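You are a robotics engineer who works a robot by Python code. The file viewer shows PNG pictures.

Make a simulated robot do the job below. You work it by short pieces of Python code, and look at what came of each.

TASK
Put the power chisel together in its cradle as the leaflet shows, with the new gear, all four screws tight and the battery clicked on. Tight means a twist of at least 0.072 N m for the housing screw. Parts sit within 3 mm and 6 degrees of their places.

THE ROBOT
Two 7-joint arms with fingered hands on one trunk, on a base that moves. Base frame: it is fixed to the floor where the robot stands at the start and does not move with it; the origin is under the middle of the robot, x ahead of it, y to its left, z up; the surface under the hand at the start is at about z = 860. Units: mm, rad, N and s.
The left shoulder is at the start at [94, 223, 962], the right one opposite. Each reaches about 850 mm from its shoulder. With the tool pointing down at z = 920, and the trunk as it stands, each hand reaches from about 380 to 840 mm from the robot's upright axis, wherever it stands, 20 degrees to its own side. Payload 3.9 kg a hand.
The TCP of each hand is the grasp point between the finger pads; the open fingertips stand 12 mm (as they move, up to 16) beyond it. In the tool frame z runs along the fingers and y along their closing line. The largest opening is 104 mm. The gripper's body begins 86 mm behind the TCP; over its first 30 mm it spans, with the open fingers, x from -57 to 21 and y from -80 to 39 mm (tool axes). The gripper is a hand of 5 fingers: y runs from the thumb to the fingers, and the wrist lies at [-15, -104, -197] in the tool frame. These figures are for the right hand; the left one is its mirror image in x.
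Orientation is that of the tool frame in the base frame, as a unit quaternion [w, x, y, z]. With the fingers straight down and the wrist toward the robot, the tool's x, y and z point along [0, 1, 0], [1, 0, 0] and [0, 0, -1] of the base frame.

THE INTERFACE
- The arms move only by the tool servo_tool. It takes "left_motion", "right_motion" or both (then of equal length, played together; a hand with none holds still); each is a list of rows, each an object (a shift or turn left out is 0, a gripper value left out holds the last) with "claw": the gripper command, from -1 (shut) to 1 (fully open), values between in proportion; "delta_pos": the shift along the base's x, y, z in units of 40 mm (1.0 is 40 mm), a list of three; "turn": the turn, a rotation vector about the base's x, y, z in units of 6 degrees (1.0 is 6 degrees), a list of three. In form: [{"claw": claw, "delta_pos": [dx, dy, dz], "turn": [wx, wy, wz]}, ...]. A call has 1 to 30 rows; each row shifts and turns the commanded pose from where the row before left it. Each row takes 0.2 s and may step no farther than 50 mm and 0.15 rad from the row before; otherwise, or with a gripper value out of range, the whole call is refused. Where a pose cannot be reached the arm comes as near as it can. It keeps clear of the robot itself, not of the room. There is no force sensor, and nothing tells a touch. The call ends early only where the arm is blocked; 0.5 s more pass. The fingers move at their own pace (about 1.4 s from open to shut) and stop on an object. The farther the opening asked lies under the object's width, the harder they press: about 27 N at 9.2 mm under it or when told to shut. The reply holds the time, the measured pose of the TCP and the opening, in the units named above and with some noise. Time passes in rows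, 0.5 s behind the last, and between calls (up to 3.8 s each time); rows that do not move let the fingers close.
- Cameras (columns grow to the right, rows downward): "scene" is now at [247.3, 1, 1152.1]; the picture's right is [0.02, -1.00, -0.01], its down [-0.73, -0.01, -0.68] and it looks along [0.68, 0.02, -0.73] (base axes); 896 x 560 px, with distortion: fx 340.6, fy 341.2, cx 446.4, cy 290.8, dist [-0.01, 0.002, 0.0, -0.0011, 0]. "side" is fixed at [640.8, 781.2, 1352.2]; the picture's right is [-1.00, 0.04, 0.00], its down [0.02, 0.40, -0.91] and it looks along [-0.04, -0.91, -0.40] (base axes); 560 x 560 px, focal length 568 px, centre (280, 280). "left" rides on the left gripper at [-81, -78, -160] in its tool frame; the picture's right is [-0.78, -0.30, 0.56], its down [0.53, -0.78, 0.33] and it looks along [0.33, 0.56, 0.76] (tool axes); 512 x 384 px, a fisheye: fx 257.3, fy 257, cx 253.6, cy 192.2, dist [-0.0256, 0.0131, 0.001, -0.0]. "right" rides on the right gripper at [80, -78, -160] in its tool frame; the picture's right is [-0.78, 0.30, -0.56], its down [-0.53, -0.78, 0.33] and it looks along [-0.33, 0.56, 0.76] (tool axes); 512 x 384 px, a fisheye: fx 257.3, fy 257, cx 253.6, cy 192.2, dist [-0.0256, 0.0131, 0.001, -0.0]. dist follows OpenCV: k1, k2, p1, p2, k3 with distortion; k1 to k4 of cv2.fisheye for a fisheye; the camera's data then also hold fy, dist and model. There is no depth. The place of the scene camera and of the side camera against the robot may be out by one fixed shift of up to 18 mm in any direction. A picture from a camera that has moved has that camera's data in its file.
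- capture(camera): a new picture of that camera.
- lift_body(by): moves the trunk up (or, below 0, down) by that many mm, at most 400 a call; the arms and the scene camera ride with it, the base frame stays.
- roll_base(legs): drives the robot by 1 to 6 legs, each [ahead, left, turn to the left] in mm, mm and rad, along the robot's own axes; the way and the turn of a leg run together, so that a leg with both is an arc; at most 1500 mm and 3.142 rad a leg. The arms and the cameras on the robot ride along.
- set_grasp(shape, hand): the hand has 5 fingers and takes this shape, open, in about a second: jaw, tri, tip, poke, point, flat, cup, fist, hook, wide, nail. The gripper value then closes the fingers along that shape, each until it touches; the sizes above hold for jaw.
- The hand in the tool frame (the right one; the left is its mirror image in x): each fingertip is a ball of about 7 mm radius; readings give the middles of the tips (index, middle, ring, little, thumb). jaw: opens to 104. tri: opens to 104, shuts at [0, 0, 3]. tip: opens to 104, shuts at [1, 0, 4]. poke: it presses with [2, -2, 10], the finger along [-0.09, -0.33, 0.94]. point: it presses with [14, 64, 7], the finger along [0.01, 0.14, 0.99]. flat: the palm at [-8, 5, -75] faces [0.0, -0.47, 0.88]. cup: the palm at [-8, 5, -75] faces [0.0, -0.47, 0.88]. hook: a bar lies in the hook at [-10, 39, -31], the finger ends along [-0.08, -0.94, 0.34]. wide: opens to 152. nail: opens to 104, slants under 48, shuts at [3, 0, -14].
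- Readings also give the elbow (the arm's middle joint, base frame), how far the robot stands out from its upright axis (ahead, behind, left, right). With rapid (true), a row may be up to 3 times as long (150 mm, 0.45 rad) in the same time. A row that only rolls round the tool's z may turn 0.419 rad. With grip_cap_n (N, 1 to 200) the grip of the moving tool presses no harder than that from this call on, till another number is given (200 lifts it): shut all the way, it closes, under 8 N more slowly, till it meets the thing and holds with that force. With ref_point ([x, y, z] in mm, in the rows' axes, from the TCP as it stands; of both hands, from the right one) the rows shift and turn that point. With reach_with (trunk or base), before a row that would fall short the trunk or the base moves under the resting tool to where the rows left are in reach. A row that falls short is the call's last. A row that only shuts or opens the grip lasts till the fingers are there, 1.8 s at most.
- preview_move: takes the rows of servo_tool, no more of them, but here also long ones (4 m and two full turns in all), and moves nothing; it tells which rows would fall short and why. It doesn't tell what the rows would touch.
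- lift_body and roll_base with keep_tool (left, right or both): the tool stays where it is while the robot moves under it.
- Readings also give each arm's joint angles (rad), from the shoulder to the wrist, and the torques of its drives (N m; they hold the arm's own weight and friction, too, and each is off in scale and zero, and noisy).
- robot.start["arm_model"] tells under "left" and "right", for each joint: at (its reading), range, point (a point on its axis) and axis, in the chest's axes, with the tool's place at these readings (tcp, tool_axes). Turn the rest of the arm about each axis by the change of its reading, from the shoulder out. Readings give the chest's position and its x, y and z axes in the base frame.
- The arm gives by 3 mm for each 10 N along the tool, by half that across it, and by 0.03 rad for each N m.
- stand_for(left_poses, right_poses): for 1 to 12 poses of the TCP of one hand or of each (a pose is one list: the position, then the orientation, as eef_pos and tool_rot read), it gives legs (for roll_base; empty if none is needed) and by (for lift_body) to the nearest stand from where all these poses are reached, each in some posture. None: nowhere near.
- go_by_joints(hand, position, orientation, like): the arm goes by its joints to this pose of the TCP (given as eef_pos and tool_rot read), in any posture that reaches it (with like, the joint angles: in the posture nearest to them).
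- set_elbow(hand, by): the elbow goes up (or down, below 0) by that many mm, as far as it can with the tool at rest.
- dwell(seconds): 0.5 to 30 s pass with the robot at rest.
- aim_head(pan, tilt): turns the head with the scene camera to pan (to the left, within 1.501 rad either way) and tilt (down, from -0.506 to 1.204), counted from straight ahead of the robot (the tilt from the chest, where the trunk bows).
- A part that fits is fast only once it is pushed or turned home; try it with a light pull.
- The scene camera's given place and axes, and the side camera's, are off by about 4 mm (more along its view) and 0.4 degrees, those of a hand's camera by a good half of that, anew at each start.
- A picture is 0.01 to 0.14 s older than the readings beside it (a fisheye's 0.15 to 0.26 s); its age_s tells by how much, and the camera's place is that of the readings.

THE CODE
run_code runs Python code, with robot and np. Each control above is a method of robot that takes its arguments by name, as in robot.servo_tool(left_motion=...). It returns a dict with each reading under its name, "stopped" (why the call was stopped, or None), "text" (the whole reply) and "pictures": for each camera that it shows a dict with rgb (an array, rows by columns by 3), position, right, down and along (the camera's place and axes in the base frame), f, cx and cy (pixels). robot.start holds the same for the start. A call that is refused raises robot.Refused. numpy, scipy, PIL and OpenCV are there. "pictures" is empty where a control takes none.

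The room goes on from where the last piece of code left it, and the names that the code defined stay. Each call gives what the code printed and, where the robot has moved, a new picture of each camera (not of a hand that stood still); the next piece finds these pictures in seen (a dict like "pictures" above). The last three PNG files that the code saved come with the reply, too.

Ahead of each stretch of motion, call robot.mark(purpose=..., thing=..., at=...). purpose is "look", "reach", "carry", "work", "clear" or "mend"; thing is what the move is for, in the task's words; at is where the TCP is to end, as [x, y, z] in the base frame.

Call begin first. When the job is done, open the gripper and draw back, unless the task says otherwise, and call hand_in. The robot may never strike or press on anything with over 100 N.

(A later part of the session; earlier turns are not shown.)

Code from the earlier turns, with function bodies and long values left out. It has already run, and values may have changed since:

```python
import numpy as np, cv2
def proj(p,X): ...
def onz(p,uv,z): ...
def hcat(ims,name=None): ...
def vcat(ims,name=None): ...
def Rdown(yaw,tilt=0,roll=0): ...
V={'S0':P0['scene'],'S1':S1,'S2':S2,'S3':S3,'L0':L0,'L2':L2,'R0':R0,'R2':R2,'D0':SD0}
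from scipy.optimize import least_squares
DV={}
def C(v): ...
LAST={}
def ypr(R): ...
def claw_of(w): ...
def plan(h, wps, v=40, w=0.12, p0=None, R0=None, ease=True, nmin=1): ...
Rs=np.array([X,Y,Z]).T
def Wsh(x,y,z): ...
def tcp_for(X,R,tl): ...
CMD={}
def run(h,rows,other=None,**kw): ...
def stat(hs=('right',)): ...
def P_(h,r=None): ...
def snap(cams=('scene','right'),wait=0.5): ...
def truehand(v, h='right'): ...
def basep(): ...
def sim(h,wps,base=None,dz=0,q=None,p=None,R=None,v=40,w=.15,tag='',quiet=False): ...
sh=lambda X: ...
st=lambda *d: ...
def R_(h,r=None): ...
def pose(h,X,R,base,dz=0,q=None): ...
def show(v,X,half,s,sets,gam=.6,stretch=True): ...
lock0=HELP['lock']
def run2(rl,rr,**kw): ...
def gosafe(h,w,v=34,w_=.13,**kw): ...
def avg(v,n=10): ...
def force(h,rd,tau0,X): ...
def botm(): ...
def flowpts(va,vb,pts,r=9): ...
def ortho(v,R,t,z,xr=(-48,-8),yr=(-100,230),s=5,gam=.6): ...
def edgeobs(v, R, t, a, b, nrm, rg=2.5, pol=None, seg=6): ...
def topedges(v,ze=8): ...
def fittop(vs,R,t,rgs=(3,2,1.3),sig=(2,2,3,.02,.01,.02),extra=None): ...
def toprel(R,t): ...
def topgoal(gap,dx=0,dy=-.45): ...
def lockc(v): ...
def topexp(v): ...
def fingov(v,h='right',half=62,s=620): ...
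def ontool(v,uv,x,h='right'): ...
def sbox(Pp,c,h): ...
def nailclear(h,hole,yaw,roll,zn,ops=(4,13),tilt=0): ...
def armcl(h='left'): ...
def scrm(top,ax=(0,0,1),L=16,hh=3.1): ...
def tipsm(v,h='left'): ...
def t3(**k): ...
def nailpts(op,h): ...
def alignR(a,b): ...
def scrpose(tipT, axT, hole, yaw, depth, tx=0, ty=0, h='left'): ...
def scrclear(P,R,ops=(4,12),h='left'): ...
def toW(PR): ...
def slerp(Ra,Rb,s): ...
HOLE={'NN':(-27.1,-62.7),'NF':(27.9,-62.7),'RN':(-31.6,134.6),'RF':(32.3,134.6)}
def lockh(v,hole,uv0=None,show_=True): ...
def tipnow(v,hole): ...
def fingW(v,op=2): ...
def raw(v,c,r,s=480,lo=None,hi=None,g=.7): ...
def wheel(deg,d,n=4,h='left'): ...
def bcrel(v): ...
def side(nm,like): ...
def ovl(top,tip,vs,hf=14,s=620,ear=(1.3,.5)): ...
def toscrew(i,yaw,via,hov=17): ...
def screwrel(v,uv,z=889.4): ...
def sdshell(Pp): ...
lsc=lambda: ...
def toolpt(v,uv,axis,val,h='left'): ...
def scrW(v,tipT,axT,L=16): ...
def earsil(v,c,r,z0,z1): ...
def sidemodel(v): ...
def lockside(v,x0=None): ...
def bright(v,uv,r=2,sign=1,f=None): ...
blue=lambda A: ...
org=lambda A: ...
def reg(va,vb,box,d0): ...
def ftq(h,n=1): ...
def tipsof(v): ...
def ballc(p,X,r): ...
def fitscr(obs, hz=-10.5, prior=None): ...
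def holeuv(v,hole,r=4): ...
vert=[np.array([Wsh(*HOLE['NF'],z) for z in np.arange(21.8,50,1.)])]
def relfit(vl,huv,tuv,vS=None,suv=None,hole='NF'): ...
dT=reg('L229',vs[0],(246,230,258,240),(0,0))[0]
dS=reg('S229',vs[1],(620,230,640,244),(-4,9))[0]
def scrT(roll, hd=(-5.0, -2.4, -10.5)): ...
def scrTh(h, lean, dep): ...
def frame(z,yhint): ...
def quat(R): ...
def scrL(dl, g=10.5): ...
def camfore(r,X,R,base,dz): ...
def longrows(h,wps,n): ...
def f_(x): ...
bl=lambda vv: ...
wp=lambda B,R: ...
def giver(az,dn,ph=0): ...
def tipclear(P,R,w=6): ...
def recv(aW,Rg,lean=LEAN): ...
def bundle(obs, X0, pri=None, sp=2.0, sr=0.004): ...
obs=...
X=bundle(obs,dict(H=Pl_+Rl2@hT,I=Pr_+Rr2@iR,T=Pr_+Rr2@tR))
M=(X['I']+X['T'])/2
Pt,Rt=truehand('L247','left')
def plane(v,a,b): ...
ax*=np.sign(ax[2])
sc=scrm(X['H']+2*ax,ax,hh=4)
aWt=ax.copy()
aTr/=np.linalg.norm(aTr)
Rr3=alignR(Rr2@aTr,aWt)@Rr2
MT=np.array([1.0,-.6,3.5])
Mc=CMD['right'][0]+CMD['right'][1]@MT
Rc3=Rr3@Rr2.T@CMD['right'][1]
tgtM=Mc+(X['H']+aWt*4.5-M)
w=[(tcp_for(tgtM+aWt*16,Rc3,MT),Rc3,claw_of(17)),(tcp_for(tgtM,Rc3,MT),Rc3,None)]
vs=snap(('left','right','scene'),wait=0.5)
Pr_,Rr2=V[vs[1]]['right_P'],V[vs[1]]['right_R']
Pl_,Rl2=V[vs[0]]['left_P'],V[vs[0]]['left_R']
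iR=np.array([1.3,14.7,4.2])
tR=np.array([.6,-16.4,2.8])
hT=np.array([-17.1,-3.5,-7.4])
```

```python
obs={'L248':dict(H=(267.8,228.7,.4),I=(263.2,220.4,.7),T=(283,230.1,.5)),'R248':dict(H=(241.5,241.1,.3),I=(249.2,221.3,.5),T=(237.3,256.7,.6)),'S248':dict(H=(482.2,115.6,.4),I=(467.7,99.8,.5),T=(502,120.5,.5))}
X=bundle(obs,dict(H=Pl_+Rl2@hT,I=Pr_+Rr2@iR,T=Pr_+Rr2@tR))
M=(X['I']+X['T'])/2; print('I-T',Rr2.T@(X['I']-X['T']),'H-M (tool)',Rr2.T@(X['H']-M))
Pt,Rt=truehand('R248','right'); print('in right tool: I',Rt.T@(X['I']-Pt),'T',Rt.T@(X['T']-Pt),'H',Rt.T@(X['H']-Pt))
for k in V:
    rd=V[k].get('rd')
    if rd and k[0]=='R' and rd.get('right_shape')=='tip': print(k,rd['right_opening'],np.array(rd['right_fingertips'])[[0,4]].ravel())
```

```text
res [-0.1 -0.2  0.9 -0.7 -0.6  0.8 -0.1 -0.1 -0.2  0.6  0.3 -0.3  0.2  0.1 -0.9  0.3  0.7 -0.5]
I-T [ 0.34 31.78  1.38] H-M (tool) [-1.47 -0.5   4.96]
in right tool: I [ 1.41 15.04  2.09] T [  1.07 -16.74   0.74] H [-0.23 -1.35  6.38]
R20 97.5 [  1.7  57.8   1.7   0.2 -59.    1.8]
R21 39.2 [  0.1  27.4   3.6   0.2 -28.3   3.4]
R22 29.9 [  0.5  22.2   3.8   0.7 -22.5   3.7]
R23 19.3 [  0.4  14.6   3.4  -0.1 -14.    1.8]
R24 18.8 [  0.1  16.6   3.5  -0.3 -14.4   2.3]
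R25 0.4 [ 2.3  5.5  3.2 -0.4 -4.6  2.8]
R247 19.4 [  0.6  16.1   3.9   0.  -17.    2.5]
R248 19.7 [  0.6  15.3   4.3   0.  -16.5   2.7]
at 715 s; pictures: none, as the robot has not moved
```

```python
d=Rr2@np.array([-1.4,-.5,4.1]); run('right',[st(*(d*.6)),st(*(d*.4))])
vs=snap(('left','right','scene'),wait=0.5)
for v in vs: avg(v,10)
stat(['right']); print(force('right',LAST,V['R248']['rd']['right_joint torques'],X['H'])[0])
def track(a,b,box,d0=(0,0)): return reg(a,b,box,d0)[0][:2]
dRH=track('R248',vs[1],(237,236,246,246),(2,0)); dSH=track('S248',vs[2],(479,112,487,122)); dST=track('S248',vs[2],(493,108,512,130),(-1,3)); dSI=track('S248',vs[2],(460,86,476,100),(-1,3)); dLT=track('L248',vs[0],(275,222,292,240),(-4,2)); dLI=track('L248',vs[0],(258,208,280,225),(-4,2))
print(dRH,dSH,dST,dSI,dLT,dLI)
o0=obs; add=lambda o,d:(o[0]+d[0],o[1]+d[1],o[2])
obs={vs[0]:dict(H=o0['L248']['H'],I=add(o0['L248']['I'],dLI),T=add(o0['L248']['T'],dLT)),vs[1]:dict(H=add(o0['R248']['H'],dRH),I=o0['R248']['I'],T=o0['R248']['T']),vs[2]:dict(H=add(o0['S248']['H'],dSH),I=add(o0['S248']['I'],dSI),T=add(o0['S248']['T'],dST))}
Pr_,Rr2=V[vs[1]]['right_P'],V[vs[1]]['right_R']
X=bundle(obs,dict(H=Pl_+Rl2@hT,I=Pr_+Rr2@iR,T=Pr_+Rr2@tR)); M=(X['I']+X['T'])/2; print('I-T',Rr2.T@(X['I']-X['T']),'H-M (tool)',Rr2.T@(X['H']-M))
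hcat([raw(vs[0],(268,228),22,500,lo=20,hi=255,g=1),raw(vs[1],(241,240),26,500,lo=20,hi=255,g=1),raw(vs[2],(484,114),28,500,lo=20,hi=255,g=1.1)]).save('a.png')
```

```text
views ['L249', 'R249', 'S249']
right t 716.2 [ 501.83 -261.88  989.88] ypr [ 83.15 -28.1   10.69] open 19.7 q [ 1.96  0.62 -1.24  1.58  2.34 -1.   -0.52] m-c [-0.75  2.09 -0.87]
[-0.06 -0.9   0.27]
[ 1.64 -1.15] [-0.    0.08] [-3.15  4.01] [-2.96  4.57] [-4.14  2.75] [-5.55  2.63]
res [ 0.1 -0.1  0.8 -0.4 -0.8  0.5  0.2 -0.1 -0.1  0.6 -0.1 -0.5 -0.   0.3 -0.9  0.1  1.  -0.5]
I-T [-0.05 31.96  1.64] H-M (tool) [-0.77 -0.73  1.03]
at 716 s; pictures: scene, right, side, a.png
```

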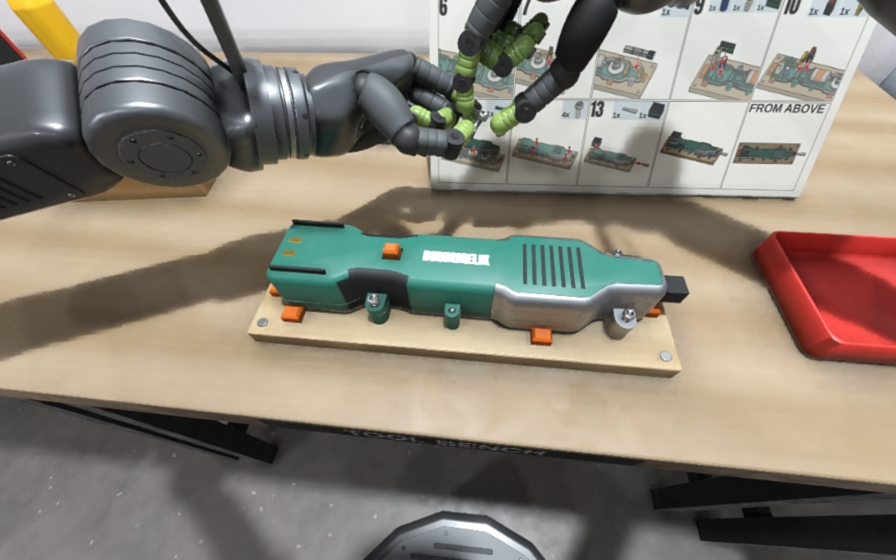

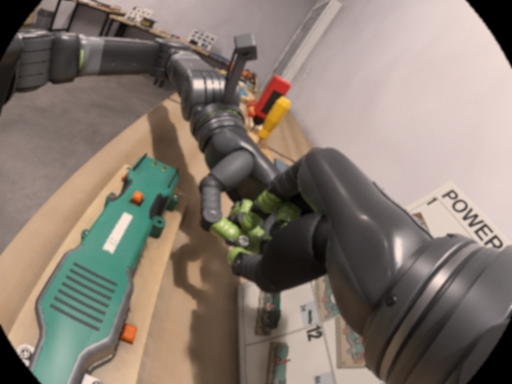

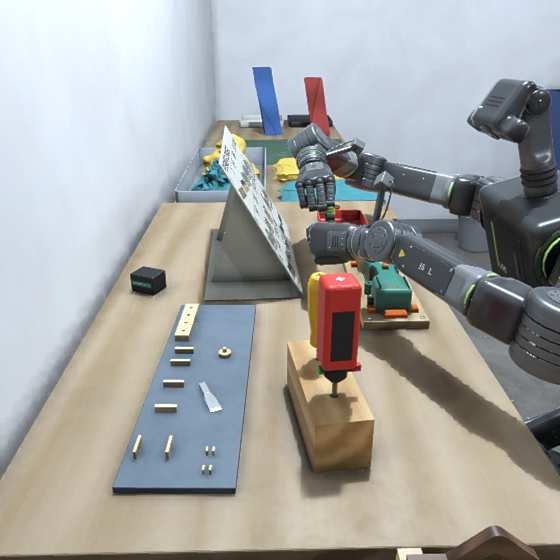

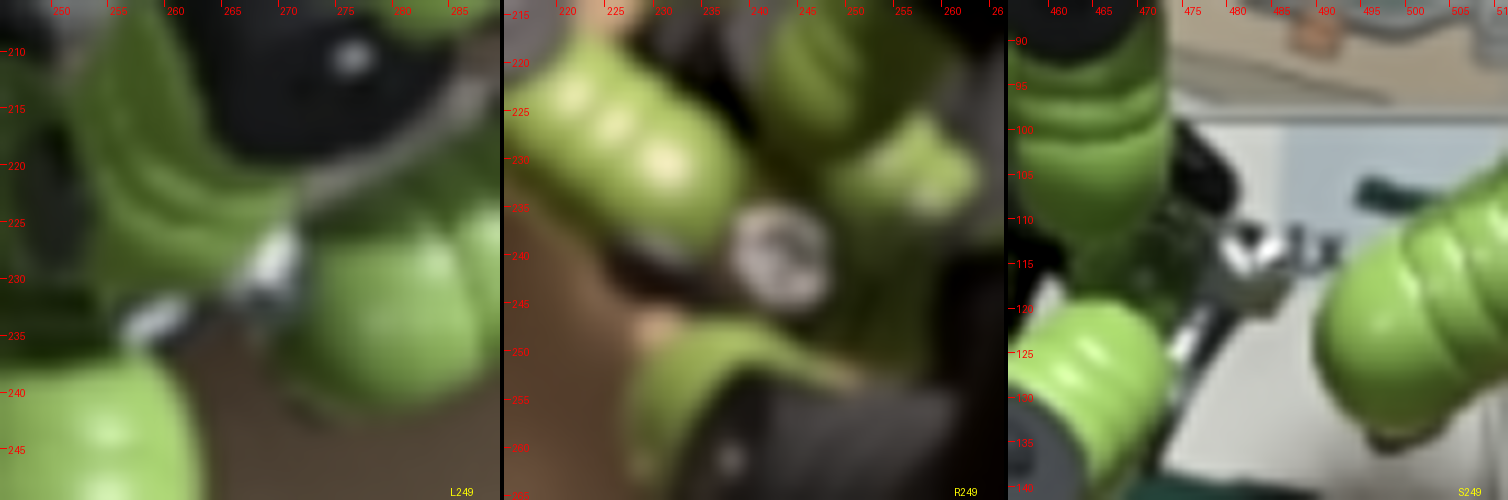

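```python
def restep(d):
    global obs,X,M,Pr_,Rr2,vs
    a=list(obs); run('right',[st(*(Rr2@np.array(d,float)))])
    vs=snap(('left','right','scene'),wait=0)
    for v in vs: avg(v,10)
    o0=obs; bx=lambda o,r:(o[0]-r,o[1]-r,o[0]+r,o[1]+r)
    dRH=track(a[1],vs[1],bx(o0[a[1]]['H'],4.5)); dSH=track(a[2],vs[2],(479,112,487,122)); dST=track(a[2],vs[2],bx(o0[a[2]]['T'],10)); dSI=track(a[2],vs[2],(458,90,473,104)); dLT=track(a[0],vs[0],(272,226,289,242)); dLI=track(a[0],vs[0],(254,210,272,225))
    print(dRH,dSH,dST,dSI,dLT,dLI)
    obs={vs[0]:dict(H=o0[a[0]]['H'],I=add(o0[a[0]]['I'],dLI),T=add(o0[a[0]]['T'],dLT)),vs[1]:dict(H=add(o0[a[1]]['H'],dRH),I=o0[a[1]]['I'],T=o0[a[1]]['T']),vs[2]:dict(H=add(o0[a[2]]['H'],dSH),I=add(o0[a[2]]['I'],dSI),T=add(o0[a[2]]['T'],dST))}
    Pr_,Rr2=V[vs[1]]['right_P'],V[vs[1]]['right_R']
    X=bundle(obs,dict(H=Pl_+Rl2@hT,I=Pr_+Rr2@iR,T=Pr_+Rr2@tR)); M=(X['I']+X['T'])/2; print('H-M (tool)',Rr2.T@(X['H']-M),obs[vs[1]]['H'])
restep((-.85,-.4,0))
```

```text
views ['L250', 'R250', 'S250']
[-0.01  0.08] [-0.01 -0.  ] [-0.   -0.01] [-0.  0.] [0.03 0.01] [0.03 0.06]
res [ 0.1 -0.   0.8 -0.4 -0.8  0.5  0.2 -0.1 -0.2  0.6 -0.1 -0.5 -0.   0.3 -1.   0.1  1.  -0.5]
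H-M (tool) [-0.82 -0.76  1.05] (np.float64(243.13), np.float64(240.03), 0.3)
at 717 s; pictures: scene, side
```

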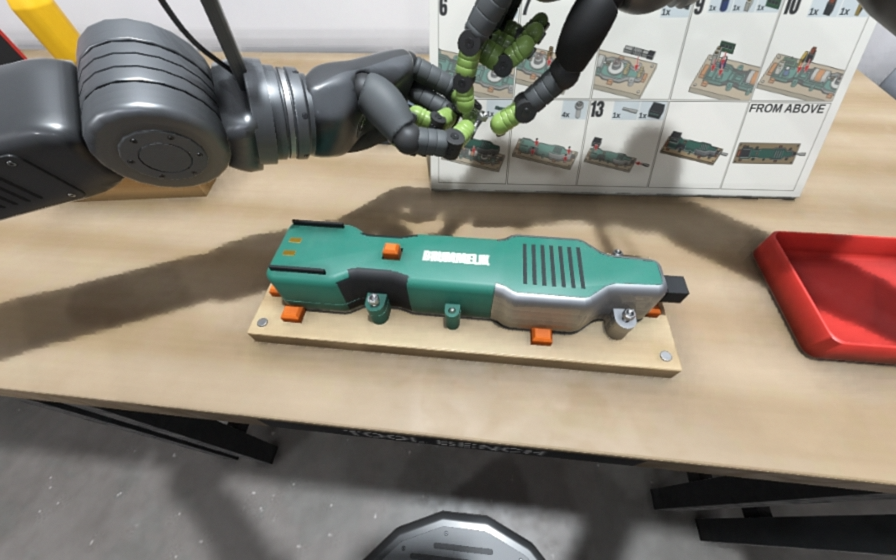

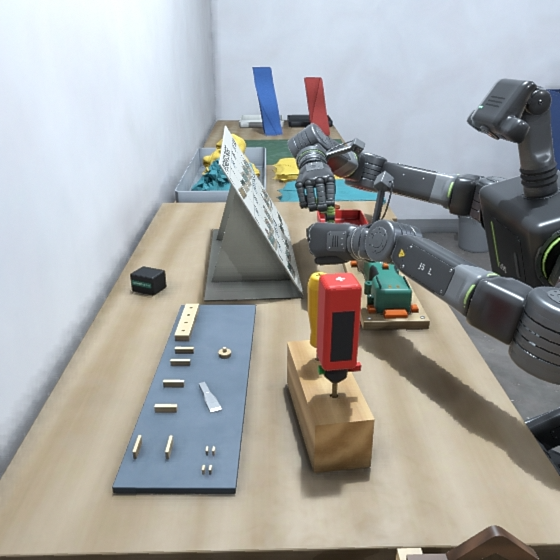

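```python
restep((-.7,0,0)); print(force('right',LAST,V['R248']['rd']['right_joint torques'],X['H'])[0]); stat(['right'])
```

```text
views ['L251', 'R251', 'S251']
[-0.43 -0.07] [ 0.   -0.01] [-0.42 -0.69] [-0.48 -0.74] [-0.02 -0.08] [-0.09 -0.17]
res [ 0.2  0.3  0.7 -0.7 -0.9  0.2  0.2  0.2 -0.2  0.4 -0.2 -0.8 -0.4 -0.1 -0.7  0.3  1.2 -0.2]
H-M (tool) [-0.61 -1.03  1.18] (np.float64(242.7), np.float64(239.96), 0.3)
[-0.03 -0.8   0.41]
right t 717.0 [ 502.88 -262.74  990.09] ypr [ 83.24 -28.09  10.64] open 19.7 q [ 1.96  0.61 -1.24  1.58  2.34 -1.01 -0.52] m-c [-1.2   1.62 -0.22]
at 717 s; pictures: scene, side
```

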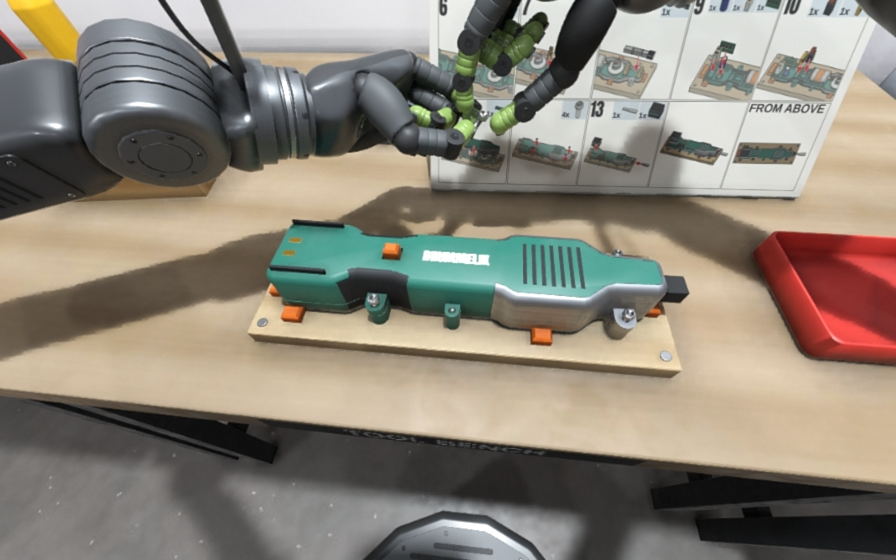

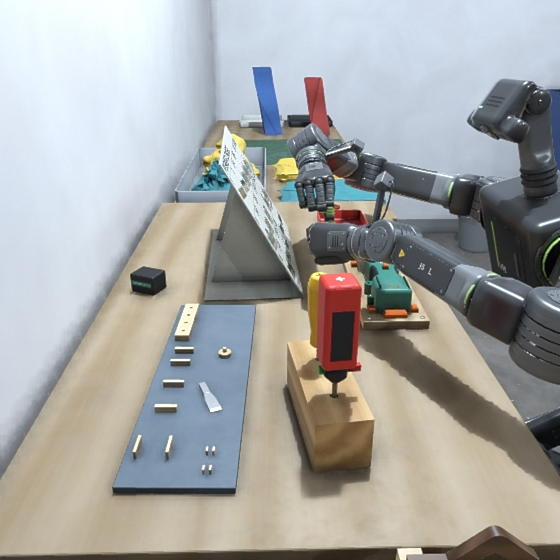

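```python
run('right',[{'claw':-1.}],grip_cap_n=1.5)
vs=snap(('left','right','scene'),wait=0)
for v in vs: avg(v,10)
stat(['left','right']); print(LAST['right_fingertips'])
hcat([raw(vs[0],(268,228),22,500,lo=20,hi=255,g=1),raw(vs[1],(241,240),22,500,lo=10,hi=255,g=.7),raw(vs[2],(484,114),24,500,lo=20,hi=255,g=.9)]).save('a.png')
```

```text
views ['L252', 'R252', 'S252']
left t 718.3 [ 504.9  -262.07  968.08] ypr [ -8.08  -0.   -68.76] open 0.1 q [ 2.08  0.98 -1.61  2.12  1.41 -0.37  1.69] m-c [-1.41 -0.72 -1.39]
right t 718.3 [ 504.43 -263.24  989.75] ypr [ 83.12 -28.07  10.62] open 1.3 q [ 1.96  0.61 -1.24  1.58  2.34 -1.01 -0.52] m-c [ 0.36  1.13 -0.56]
[[0.8, 9.6, 5.3], [-9.2, -3.0, -48.8], [-25.1, -6.4, -56.8], [-37.6, -8.0, -63.1], [-0.3, -11.1, 3.8]]
at 718 s; pictures: scene, right, side, a.png
```

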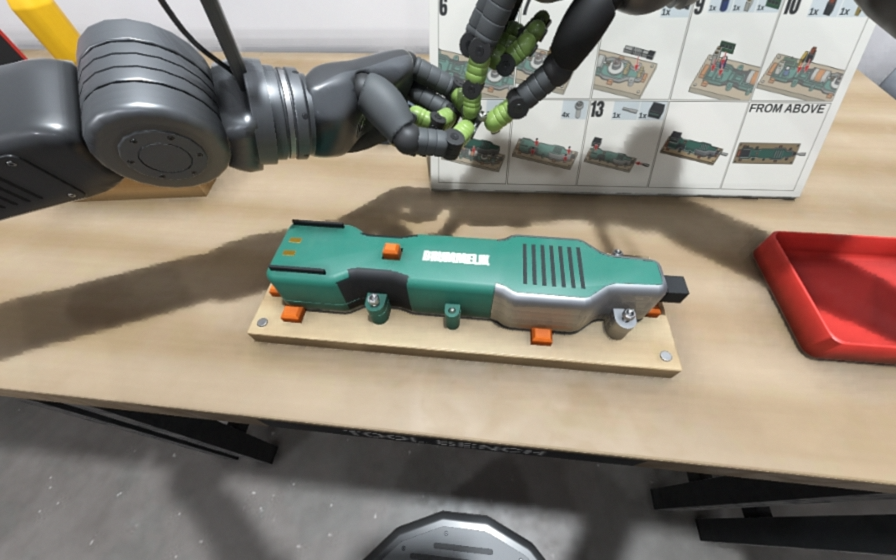

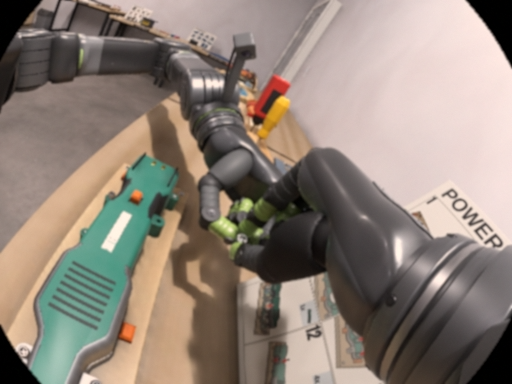

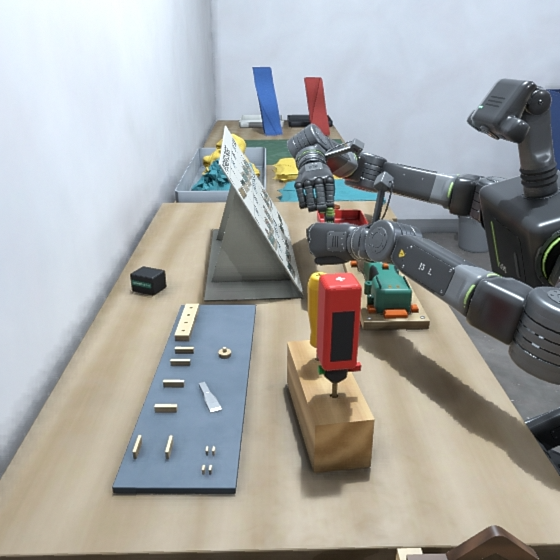

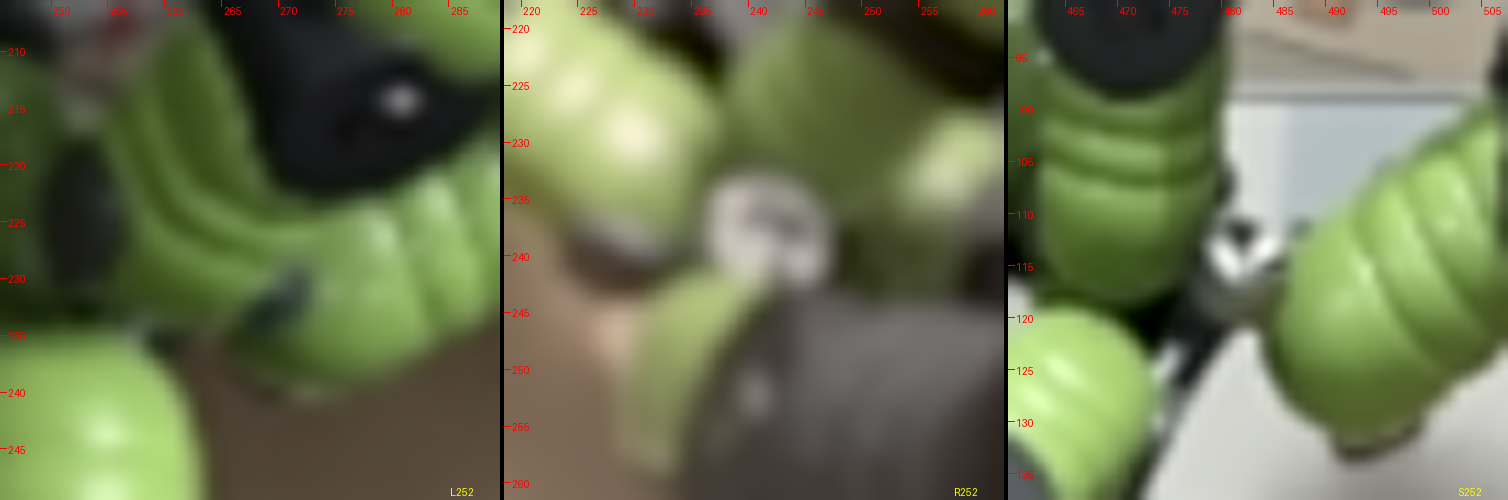

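```python
axT=np.array([.15,.04,-.988]); axT/=np.linalg.norm(axT); tipT=np.array([1.2,-.8,4.3])-18*axT
for yaw in(84,87,90): print(yaw,[tipclear(*scrpose(tipT,axT,HOLE['RF'],yaw,dp,tx,ty),w=w) for dp,tx,ty,w in((4,0,0,7),(4,3,0,7),(4,3,-2,7),(4,3,0,14),(7,3,0,7))])
Ph,Rh=toW(scrpose(tipT,axT,HOLE['RF'],87,-24,3,-1)); print(Ph,ypr(Rh))
PL,RL=CMD['left']; PR_,RR=CMD['right']
Rpark=Rdown(-10,-25,-20)
wl=[(PL-RL[:,2]*22-aWt*6,RL,None),(PL+[-5,110,25],slerp(RL,Rpark,.2),None),(np.array([470,-20,1080.]),slerp(RL,Rpark,.7),None),(np.array([450,70,1130.]),Rpark,None)]
sim('left',wl)
wr=[(PR_+aWt*10,RR,None),(PR_+aWt*12+[-20,5,0],slerp(RR,Rh,.3),None),(Ph+[10,-12,22],Rh,None),(Ph,Rh,None)]
sim('right',wr)
for dz in(0,100,200):
  for yaw,tilt in((0,0),(20,0),(-20,0),(40,0)):
    for X_ in((553.7,208.7,1035),(553.7,208.7,1110)):
        r=pose('left',X_,Rdown(yaw,tilt),basep()[:2],dz=dz,q=np.array(V['L222']['rd']['left_joint angles'])); print(dz,yaw,X_[2],'e %.3f m %.2f j%d'%(r['e'],r['m'],r['j']),r['q'].round(2),r['el'].round(),end=' | ')
    print()
```

```text
84 [(2.4, [0.0, -11.0, 3.0]), (3.3, [0.0, -11.0, 3.0]), (3.3, [0.0, -11.0, 3.0]), (2.4, [0.0, -21.0, -6.0]), (2.7, [0.0, -22.0, -12.0])]
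87 [(3.0, [0.0, -11.0, 3.0]), (3.8, [0.0, -11.0, 3.0]), (3.8, [0.0, -11.0, 3.0]), (2.2, [1.0, 16.0, -1.0]), (3.3, [1.0, 16.0, -9.0])]
90 [(2.4, [1.0, 14.0, -4.0]), (3.3, [1.0, 14.0, -4.0]), (3.9, [1.0, 13.0, -1.0]), (1.4, [1.0, 16.0, -1.0]), (2.6, [1.0, 16.0, -9.0])]
[ 440.79 -184.53  945.76] [85.61 -3.12 11.69]
 rows 10 ikerr 0.000 margin (0.36, 1, 9) {'tool': (53, 'palm', 0)} q [ 2.61  1.42 -1.32  1.87  1.78 -1.37  0.64] elbow [ 135.  272. 1013.]
 rows 4 ikerr 0.000 margin (0.53, 5, 0) {'tool': (11, 'tips', 3)} q [ 2.17  0.32 -1.46  1.56  2.2  -1.12 -0.19] elbow [ 385. -581. 1064.]
0 0 1035 e 0.000 m 0.19 j6 [ 2.    1.07 -0.77  1.3   1.24 -1.82  0.09] [ 254.  231. 1000.] | 0 0 1110 e 0.000 m 0.08 j6 [ 2.26  0.92 -0.85  1.03  1.14 -1.92 -0.02] [ 279.  201. 1058.] | 
0 20 1035 e 0.000 m 0.13 j6 [ 2.02  1.07 -0.84  1.39  1.07 -1.88  0.43] [ 257.  230. 1003.] | 0 20 1110 e 0.000 m 0.04 j6 [ 2.26  0.92 -0.91  1.14  1.   -1.96  0.31] [ 280.  200. 1057.] | 
0 -20 1035 e 0.000 m 0.16 j6 [ 2.01  1.04 -0.74  1.14  1.38 -1.84 -0.28] [ 264.  225. 1004.] | 0 -20 1110 e 0.000 m 0.06 j6 [ 2.3   0.87 -0.82  0.83  1.26 -1.94 -0.38] [ 285.  191. 1069.] | 
0 40 1035 e 0.000 m 0.02 j6 [ 2.06  1.02 -0.92  1.42  0.91 -1.99  0.74] [ 268.  221. 1011.] | 0 40 1110 e 0.000 m 0.00 j6 [ 2.36  0.91 -1.13  1.17  0.95 -2.    0.64] [ 275.  197. 1074.] | 
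100 0 1035 e 0.000 m 0.43 j6 [ 1.66  1.25 -0.73  1.53  1.32 -1.57  0.17] [ 206.  257. 1054.] | 100 0 1110 e 0.000 m 0.24 j6 [ 1.91  1.12 -0.76  1.37  1.26 -1.77  0.12] [ 243.  239. 1085.] | 
100 20 1035 e 0.000 m 0.35 j6 [ 1.7   1.23 -0.8   1.62  1.13 -1.66  0.56] [ 212.  255. 1058.] | 100 20 1110 e 0.000 m 0.17 j6 [ 1.94  1.11 -0.82  1.46  1.09 -1.83  0.47] [ 246.  237. 1089.] | 
100 -20 1035 e 0.000 m 0.41 j6 [ 1.65  1.21 -0.68  1.38  1.5  -1.6  -0.23] [ 217.  252. 1052.] | 100 -20 1110 e 0.000 m 0.22 j6 [ 1.92  1.08 -0.72  1.21  1.41 -1.79 -0.26] [ 253.  233. 1088.] | 
100 40 1035 e 0.000 m 0.18 j6 [ 1.76  1.17 -0.88  1.64  0.96 -1.82  0.9 ] [ 231.  246. 1062.] | 100 40 1110 e 0.000 m 0.05 j6 [ 1.98  1.06 -0.9   1.48  0.93 -1.96  0.78] [ 260.  229. 1096.] | 
200 0 1035 e 0.000 m 0.75 j6 [ 1.36  1.37 -0.76  1.65  1.35 -1.26  0.23] [ 164.  269. 1139.] | 200 0 1110 e 0.000 m 0.51 j6 [ 1.58  1.29 -0.73  1.57  1.34 -1.5   0.19] [ 194.  261. 1148.] | 
200 20 1035 e 0.000 m 0.63 j6 [ 1.42  1.35 -0.82  1.73  1.12 -1.38  0.67] [ 173.  267. 1138.] | 200 20 1110 e 0.000 m 0.41 j6 [ 1.62  1.27 -0.8   1.66  1.14 -1.59  0.59] [ 201.  259. 1151.] | 
200 -20 1035 e 0.000 m 0.72 j6 [ 1.34  1.33 -0.7   1.5   1.58 -1.29 -0.25] [ 175.  266. 1132.] | 200 -20 1110 e 0.000 m 0.48 j6 [ 1.57  1.25 -0.68  1.42  1.52 -1.53 -0.23] [ 205.  257. 1145.] | 
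200 40 1035 e 0.000 m 0.41 j6 [ 1.49  1.27 -0.89  1.76  0.94 -1.6   1.04] [ 197.  259. 1134.] | 200 40 1110 e 0.000 m 0.24 j6 [ 1.69  1.2  -0.87  1.68  0.96 -1.77  0.93] [ 222.  250. 1153.] |
at 718 s; pictures: none, as the robot has not moved
```

```python
robot.mark(purpose='carry',thing='housing screw 4',at=[float(a) for a in Ph-[0,0,28]])
run('left',[{'claw':claw_of(14)}])
wl=[(PL-RL[:,2]*18-aWt*8,RL,None),(PL+[-5,110,25],slerp(RL,Rpark,.2),None),(np.array([470,-20,1080.]),slerp(RL,Rpark,.7),None),(np.array([455,70,1120.]),Rpark,None)]
rl=[st(*(-aWt*3-RL[:,2]*3))]; p1=PL-aWt*3-RL[:,2]*3; rl+=plan('left',wl,42,.145,p0=p1,R0=RL)
rr=[st(*(aWt*3)),st(*(aWt*6)),st(*(aWt*4)),st(0,0,0)]; rr+=plan('right',[(PR_+aWt*13+[-25,10,-4],slerp(RR,Rh,.4),None),(Ph+[6,-8,16],Rh,None),(Ph,Rh,None)],17,.1,p0=PR_+aWt*13,R0=RR)
print(len(rl),len(rr)); n=max(len(rl),len(rr))
run2(rl,rr); stat(['left','right']); print(LAST['stopped'],LAST['right_fingertips'])
vs=snap(('right','scene','side','left'),wait=0)
for v in vs: avg(v,10)
Hw=Wsh(*HOLE['RF'],21.8); Tn=P_('right')+R_('right')@tipT
hcat([raw(vs[0],(228,243),24,500,lo=10,hi=255,g=.7),show(vs[1],Tn+[0,0,8],22,500,[],gam=.8),show(vs[2],Tn-[0,0,5],35,500,[],gam=.8)]).save('a.png')
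```

```text
12 14
left t 724.0 [ 452.97   70.45 1119.39] ypr [ -0.96 -23.29 -21.97] open 14.2 q [ 2.54  1.45 -1.26  1.9   1.77 -1.35  0.64] m-c [-2.03  0.45 -0.61]
right t 724.0 [ 441.19 -183.23  944.27] ypr [85.45 -3.14 11.69] open 1.2 q [ 2.18  0.31 -1.46  1.57  2.2  -1.11 -0.18] m-c [ 0.41  1.3  -1.49]
None [[0.8, 9.6, 5.3], [-9.1, -2.7, -50.3], [-25.1, -6.4, -56.8], [-36.4, -7.8, -63.7], [-0.3, -11.1, 3.8]]
views ['R253', 'S253', 'D253', 'L253']
at 724 s; pictures: scene, right, left, side, a.png
```

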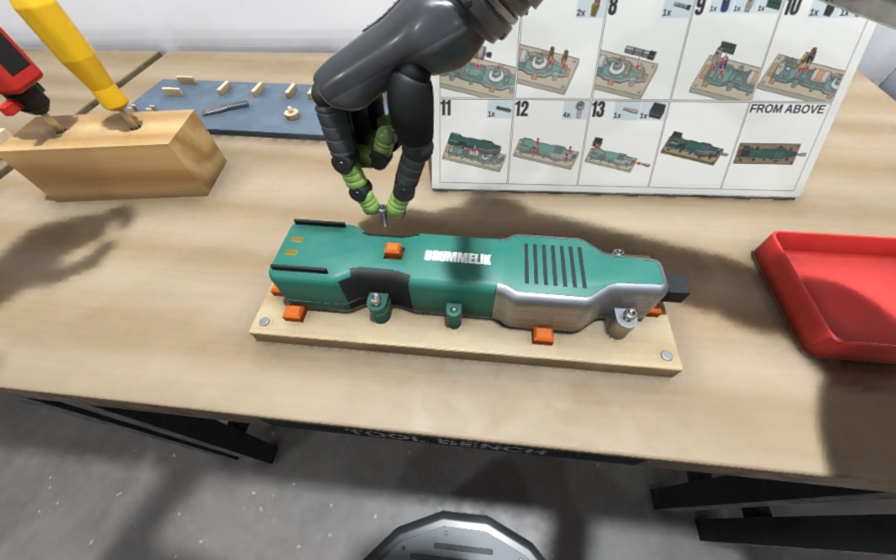

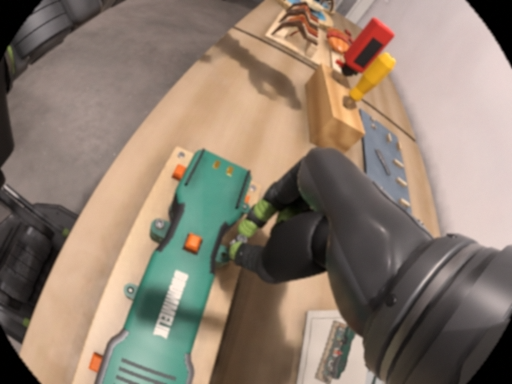

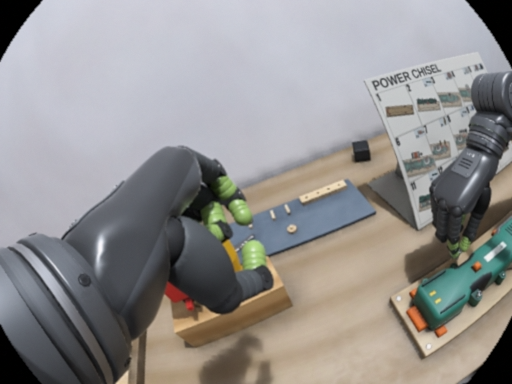

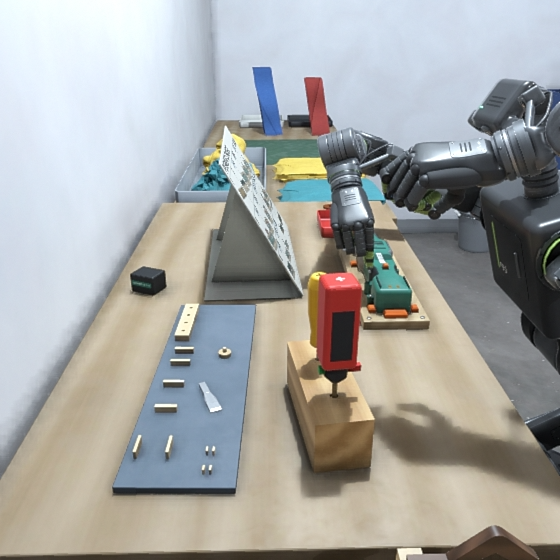

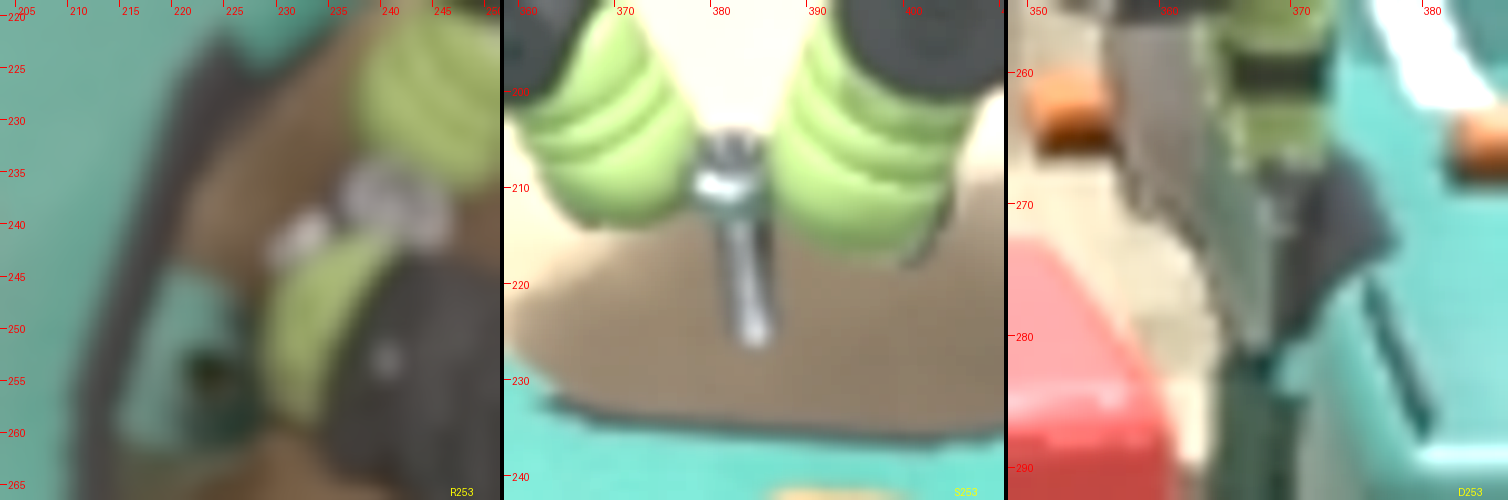

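```python
for v in('R253','S253','D253'): avg(v,16)
lockc('S253'); H=np.array([*HOLE['RF'],21.8])
vcat([hcat([raw('R253',(234,241),10,500,lo=10,hi=220,g=.9),raw('R253',(223,253),11,500,lo=10,hi=180,g=.8),raw('D253',(368,276),13,500,lo=10,hi=200,g=.8)])]).save('a.png')
DV.pop('R253',None); print('hole predicted',proj(C('R253'),Hw))
lock0('R253',names=(),extra=[(Hw,np.array([223.7,254.3]))],sig=.05)
t=sh(t3(R253=(231.3,242.3),S253=(384.6,225.)))-H; h_=sh(t3(R253=(241.6,238.6),S253=(382.1,208.6)))-H; print(t,h_,np.linalg.norm(h_-t))
print('S+D',sh(t3(D253=(369,272),S253=(384.6,225.)))-H, proj(C('D253'),Wsh(*(t+H))),proj(C('D253'),Hw))
Pt,Rt=truehand('R253','right'); print('tool tip',Rt.T@(Wsh(*(t+H))-Pt),'head',Rt.T@(Wsh(*(h_+H))-Pt))
for z in(20,22,24,26): print(z,(sh(onz(C('R253'),np.array([231.3,242.3]),Hw[2]+z))-H).round(2),(sh(onz(C('S253'),np.array([384.6,225.]),Hw[2]+z))-H).round(2))
```

```text
S253 2 holes; px before [-0.1  0.1  0.   0. ] after [-0.  0.  0. -0.]
[-0.01  0.02 -0.02  0.    0.    0.  ]
hole predicted [223.45 253.12]
R253 1 holes; px before [-0.2 -1.2] after [-0. -0.]
[-2.39  2.26 25.3 ] [ 1.31  2.23 40.1 ] 15.255818562109301
S+D [ 0.01  2.4  23.2 ] [370.49 271.1 ] [368.18 282.93]
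tool tip [ 1.78 -1.29 20.14] head [ 1.17 -0.28  4.93]
20 [-1.05  5.17 20.  ] [ 2.55  3.73 20.  ]
22 [-1.51  4.26 22.  ] [ 0.59  2.96 22.  ]
24 [-1.97  3.35 24.  ] [-1.37  2.18 24.  ]
26 [-2.43  2.44 26.  ] [-3.33  1.41 26.  ]
at 724 s; pictures: a.png
```

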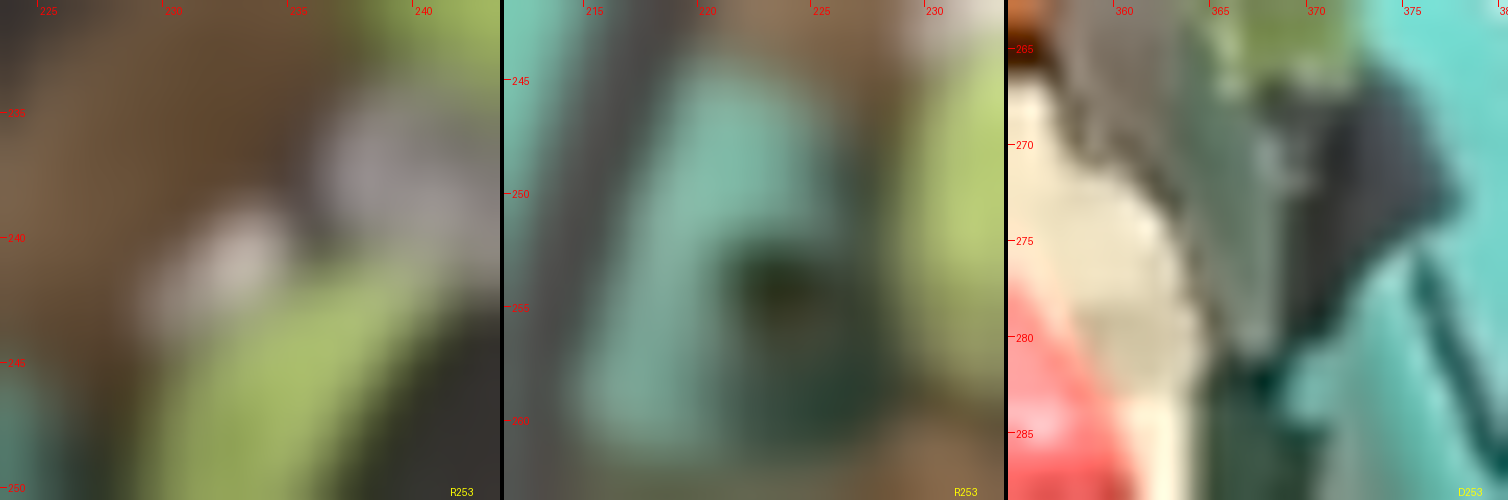

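```python
def earc(hole):
    o=[np.array([Wsh(hole[0]+r*np.cos(a),hole[1]+r*np.sin(a),21.8) for a in np.linspace(0,6.28,n)]) for r,n in((2.4,30),(8,70))]
    return o+[np.array([Wsh(x_,hole[1]+s*8,21.8) for x_ in np.arange(22.5,32,.6)]) for s in(1,-1)]
DV.pop('R253',None); lock0('R253',names=(),extra=[(Hw,np.array([224,254.9]))],sig=.05)
tp=Wsh(*(H+[.3,2.6,22.8])); hd=Wsh(*(H+[1.3,2.3,40.4])); a=(hd-tp)/np.linalg.norm(hd-tp); sc=scrm(hd+2*a,a,L=15.7,hh=4)
hcat([show('R253',Hw+[0,0,12],20,750,[((255,0,0),earc(HOLE['RF'])),((0,255,255),sc)],gam=.55),show('S253',Hw+[0,0,30],16,750,[((0,0,255),sc)],gam=.9)]).save('a.png')
p=C('R253'); print([ (proj(p,Hw+Rs@d)-proj(p,Hw)).round(2) for d in np.eye(3)],proj(p,tp),proj(p,hd))
```

```text
R253 1 holes; px before [-0.5 -1.8] after [-0. -0.]
[array([0.99, 0.39]), array([ 0.3 , -0.96]), array([ 0.33, -0.29])] [233.36 245.14] [241.94 239.2 ]
at 724 s; pictures: a.png
```

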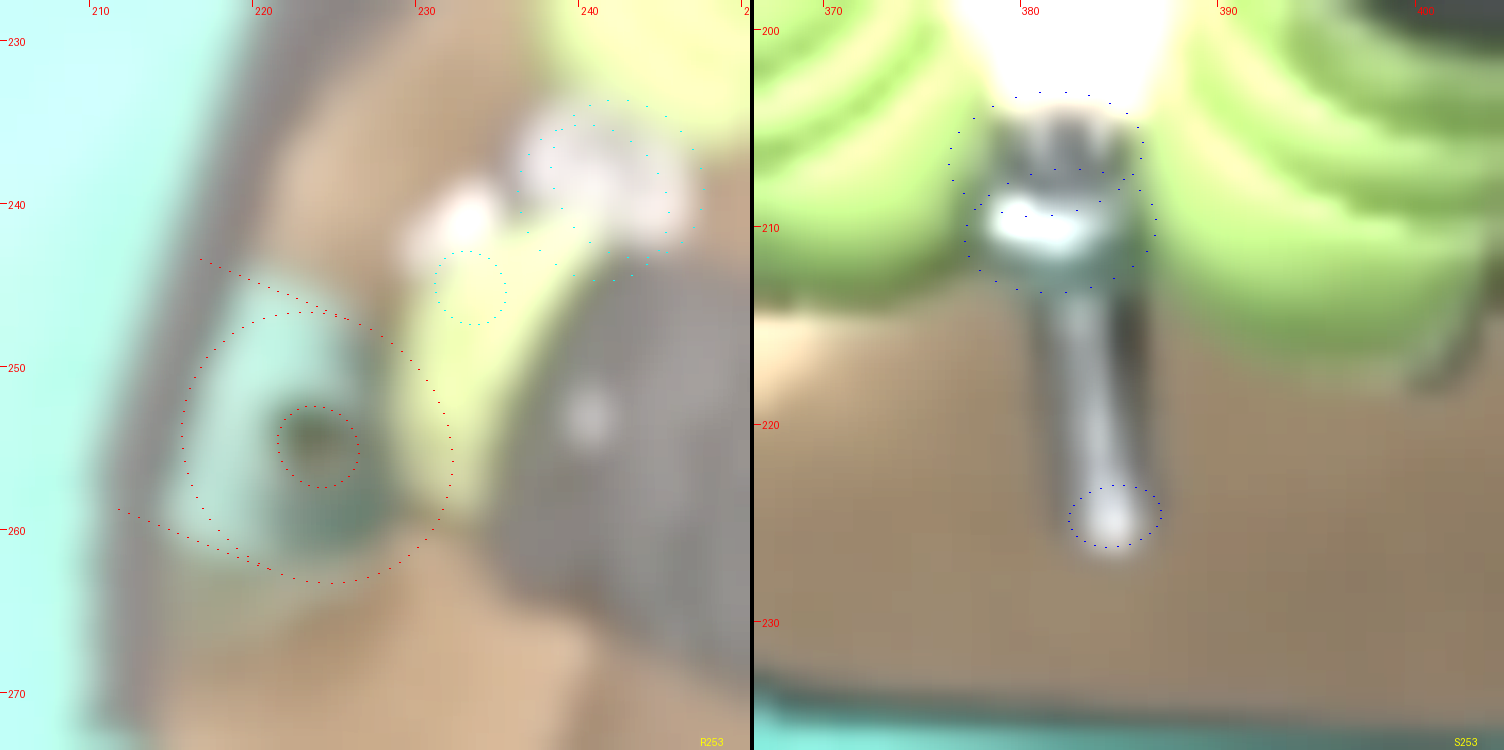

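```python
d=Rs@np.array([0.8,-3.2,-13.8])
run('right',[st(d[0]*.5,d[1]*.6,d[2]*.35),st(d[0]*.5,d[1]*.4,d[2]*.35),st(0,0,d[2]*.2),st(0,0,d[2]*.1)])
stat(['right']); print(LAST['right_fingertips'][0],LAST['right_fingertips'][4]); TR0=np.array(LAST['right_joint torques'])
vs=snap(('right','scene','side'),wait=0)
for v in vs: avg(v,14)
lockc(vs[1]); dS=reg('S253',vs[1],(366,200,400,215),(4,15))[0]; dT=reg('R253',vs[0],(234,234,246,243))[0]; dE=reg('R253',vs[0],(205,225,220,270),(4,-6))[0]; print(dS,dT,dE)
vert=[np.array([Wsh(*HOLE['RF'],z) for z in np.arange(21.8,55,1.)])]
hcat([raw(vs[0],(231,245),16,500,lo=10,hi=200,g=.7),show(vs[1],Hw+[0,0,22],18,500,[((255,0,0),vert)],gam=.8),show(vs[2],Hw+[0,0,8],22,500,[((255,0,0),vert+earc(HOLE['RF']))],gam=.6)]).save('a.png')
```

```text
right t 725.2 [ 442.39 -187.35  932.21] ypr [85.52 -3.08 11.65] open 1.2 q [ 2.18  0.33 -1.49  1.59  2.2  -1.09 -0.2 ] m-c [0.86 0.4  0.25]
[0.8, 9.6, 5.3] [-0.3, -11.1, 3.8]
views ['R254', 'S254', 'D254']
S254 2 holes; px before [ 0.   0.  -0.2 -0.2] after [ 0.  0. -0. -0.]
[-0.02 -0.02  0.09 -0.    0.    0.  ]
Traceback (most recent call last):
  File "code518", line 6, in <module>
    lockc(vs[1]); dS=reg('S253',vs[1],(366,200,400,215),(4,15))[0]; dT=reg('R253',vs[0],(234,234,246,243))[0]; dE=reg('R253',vs[0],(205,225,220,270),(4,-6))[0]; print(dS,dT,dE)
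                                                                       ~~~^^^^^^^^^^^^^^^^^^^^^^^^^^^^^^^^
TypeError: reg() missing 1 required positional argument: 'd0'
at 725 s; pictures: scene, right, side
```

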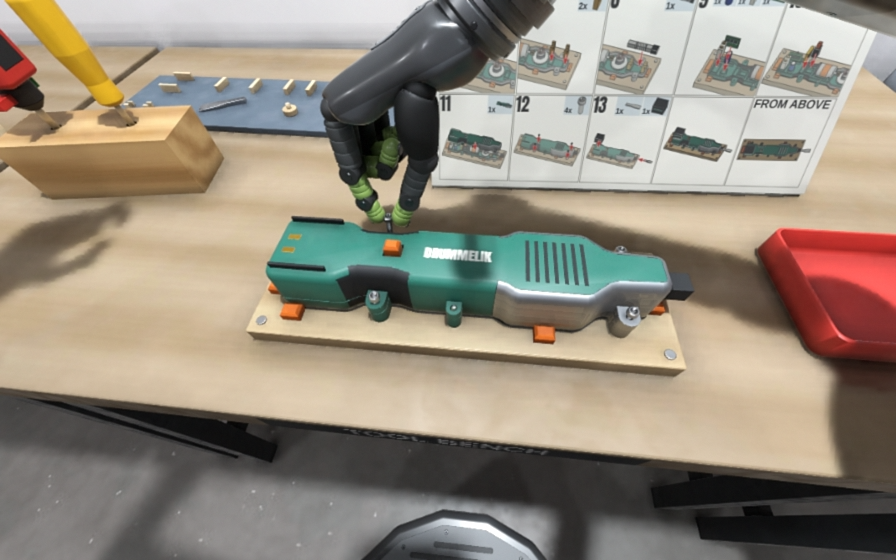

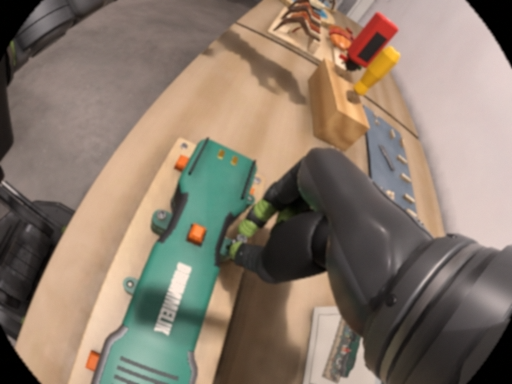

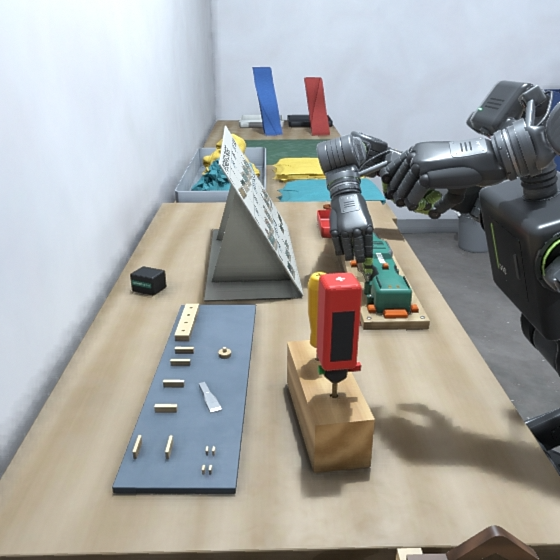

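```python
dS=reg('S253',vs[1],(366,200,400,215),(6,9))[0]; dT=reg('R253',vs[0],(234,234,246,243),(0,0))[0]; print(dS,dT)
vert=[np.array([Wsh(*HOLE['RF'],z) for z in np.arange(21.8,55,1.)])]
# carry the lock of the last hand picture over by marks on the shell
def carry(va,vb,pts,r=6):
    ex=[]; DV.pop(vb,None)
    for Xp in pts:
        ua=proj(C(va),Xp); ub=proj(C(vb),Xp); d,e=reg(va,vb,(ua[0]-r,ua[1]-r,ua[0]+r,ua[1]+r),ub-ua); ex.append((Xp,ua+d[:2]))
    lock0(vb,names=(),extra=ex,sig=.2)
DV.pop('R253',None); lock0('R253',names=(),extra=[(Hw,np.array([223.3,254.]))],sig=.05)
PTS=[Wsh(5,128,55),Wsh(-5,117,55),Wsh(-31.8,135.3,28),Wsh(-32.5,71.8,22),Wsh(8,200,47.3),Wsh(20,108,46),Wsh(0,90,47.3)]
carry('R253',vs[0],PTS); print('hole at',proj(C(vs[0]),Hw))
def handtip(v,tT):
    P,R=truehand(v,'right'); return sh(P+R@tT)-H
Pt,Rt=truehand('R253','right'); tipT=Rt.T@(Wsh(*(H+[-.5,3.1,22.8]))-Pt); hdT=Rt.T@(Wsh(*(H+[1.2,2.5,40.3]))-Pt); print(tipT,hdT)
print('tip by R',handtip(vs[0],tipT),'head by R',handtip(vs[0],hdT)); z=handtip(vs[0],hdT)[2]
print('head by S',sh(onz(C(vs[1]),np.array([382.1,208.6])+dS[:2],Hw[2]+z))-H, 'before',sh(onz(C('S253'),np.array([382.1,208.6]),Hw[2]+40.3))-H)
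hcat([show(vs[0],Hw+[0,0,6],16,500,[((255,0,0),earc(HOLE['RF']))],gam=.55),show(vs[1],Hw+[0,0,22],18,500,[((255,0,0),vert)],gam=.8),show(vs[2],Hw+[0,0,8],22,500,[((255,0,0),vert+earc(HOLE['RF']))],gam=.6)]).save('a.png')
```

```text
[ 5.52  9.05  0.88 23.77] [-0.13  0.05  1.   -1.24]
R253 1 holes; px before [ 0.2 -0.9] after [ 0. -0.]
R254 7 holes; px before [-0.1 -2.3  0.1 -2.7  0.1 -2.3  0.4 -2.4 -0.2 -1.4 -0.7 -2.6 -0.1 -2.7] after [ 0.1  0.   0.1 -0.2 -0.  -0.3  0.2  0.3  0.1  0.2 -0.4 -0.  -0.   0. ]
hole at [227.86 246.88]
[-0.12 -0.36 22.4 ] [1.74 0.11 4.91]
tip by R [0.27 0.28 9.78] head by R [ 1.97 -0.3  27.28]
head by S [ 0.79 -1.52 27.28] before [ 1.02  1.87 40.3 ]
at 725 s; pictures: a.png
```

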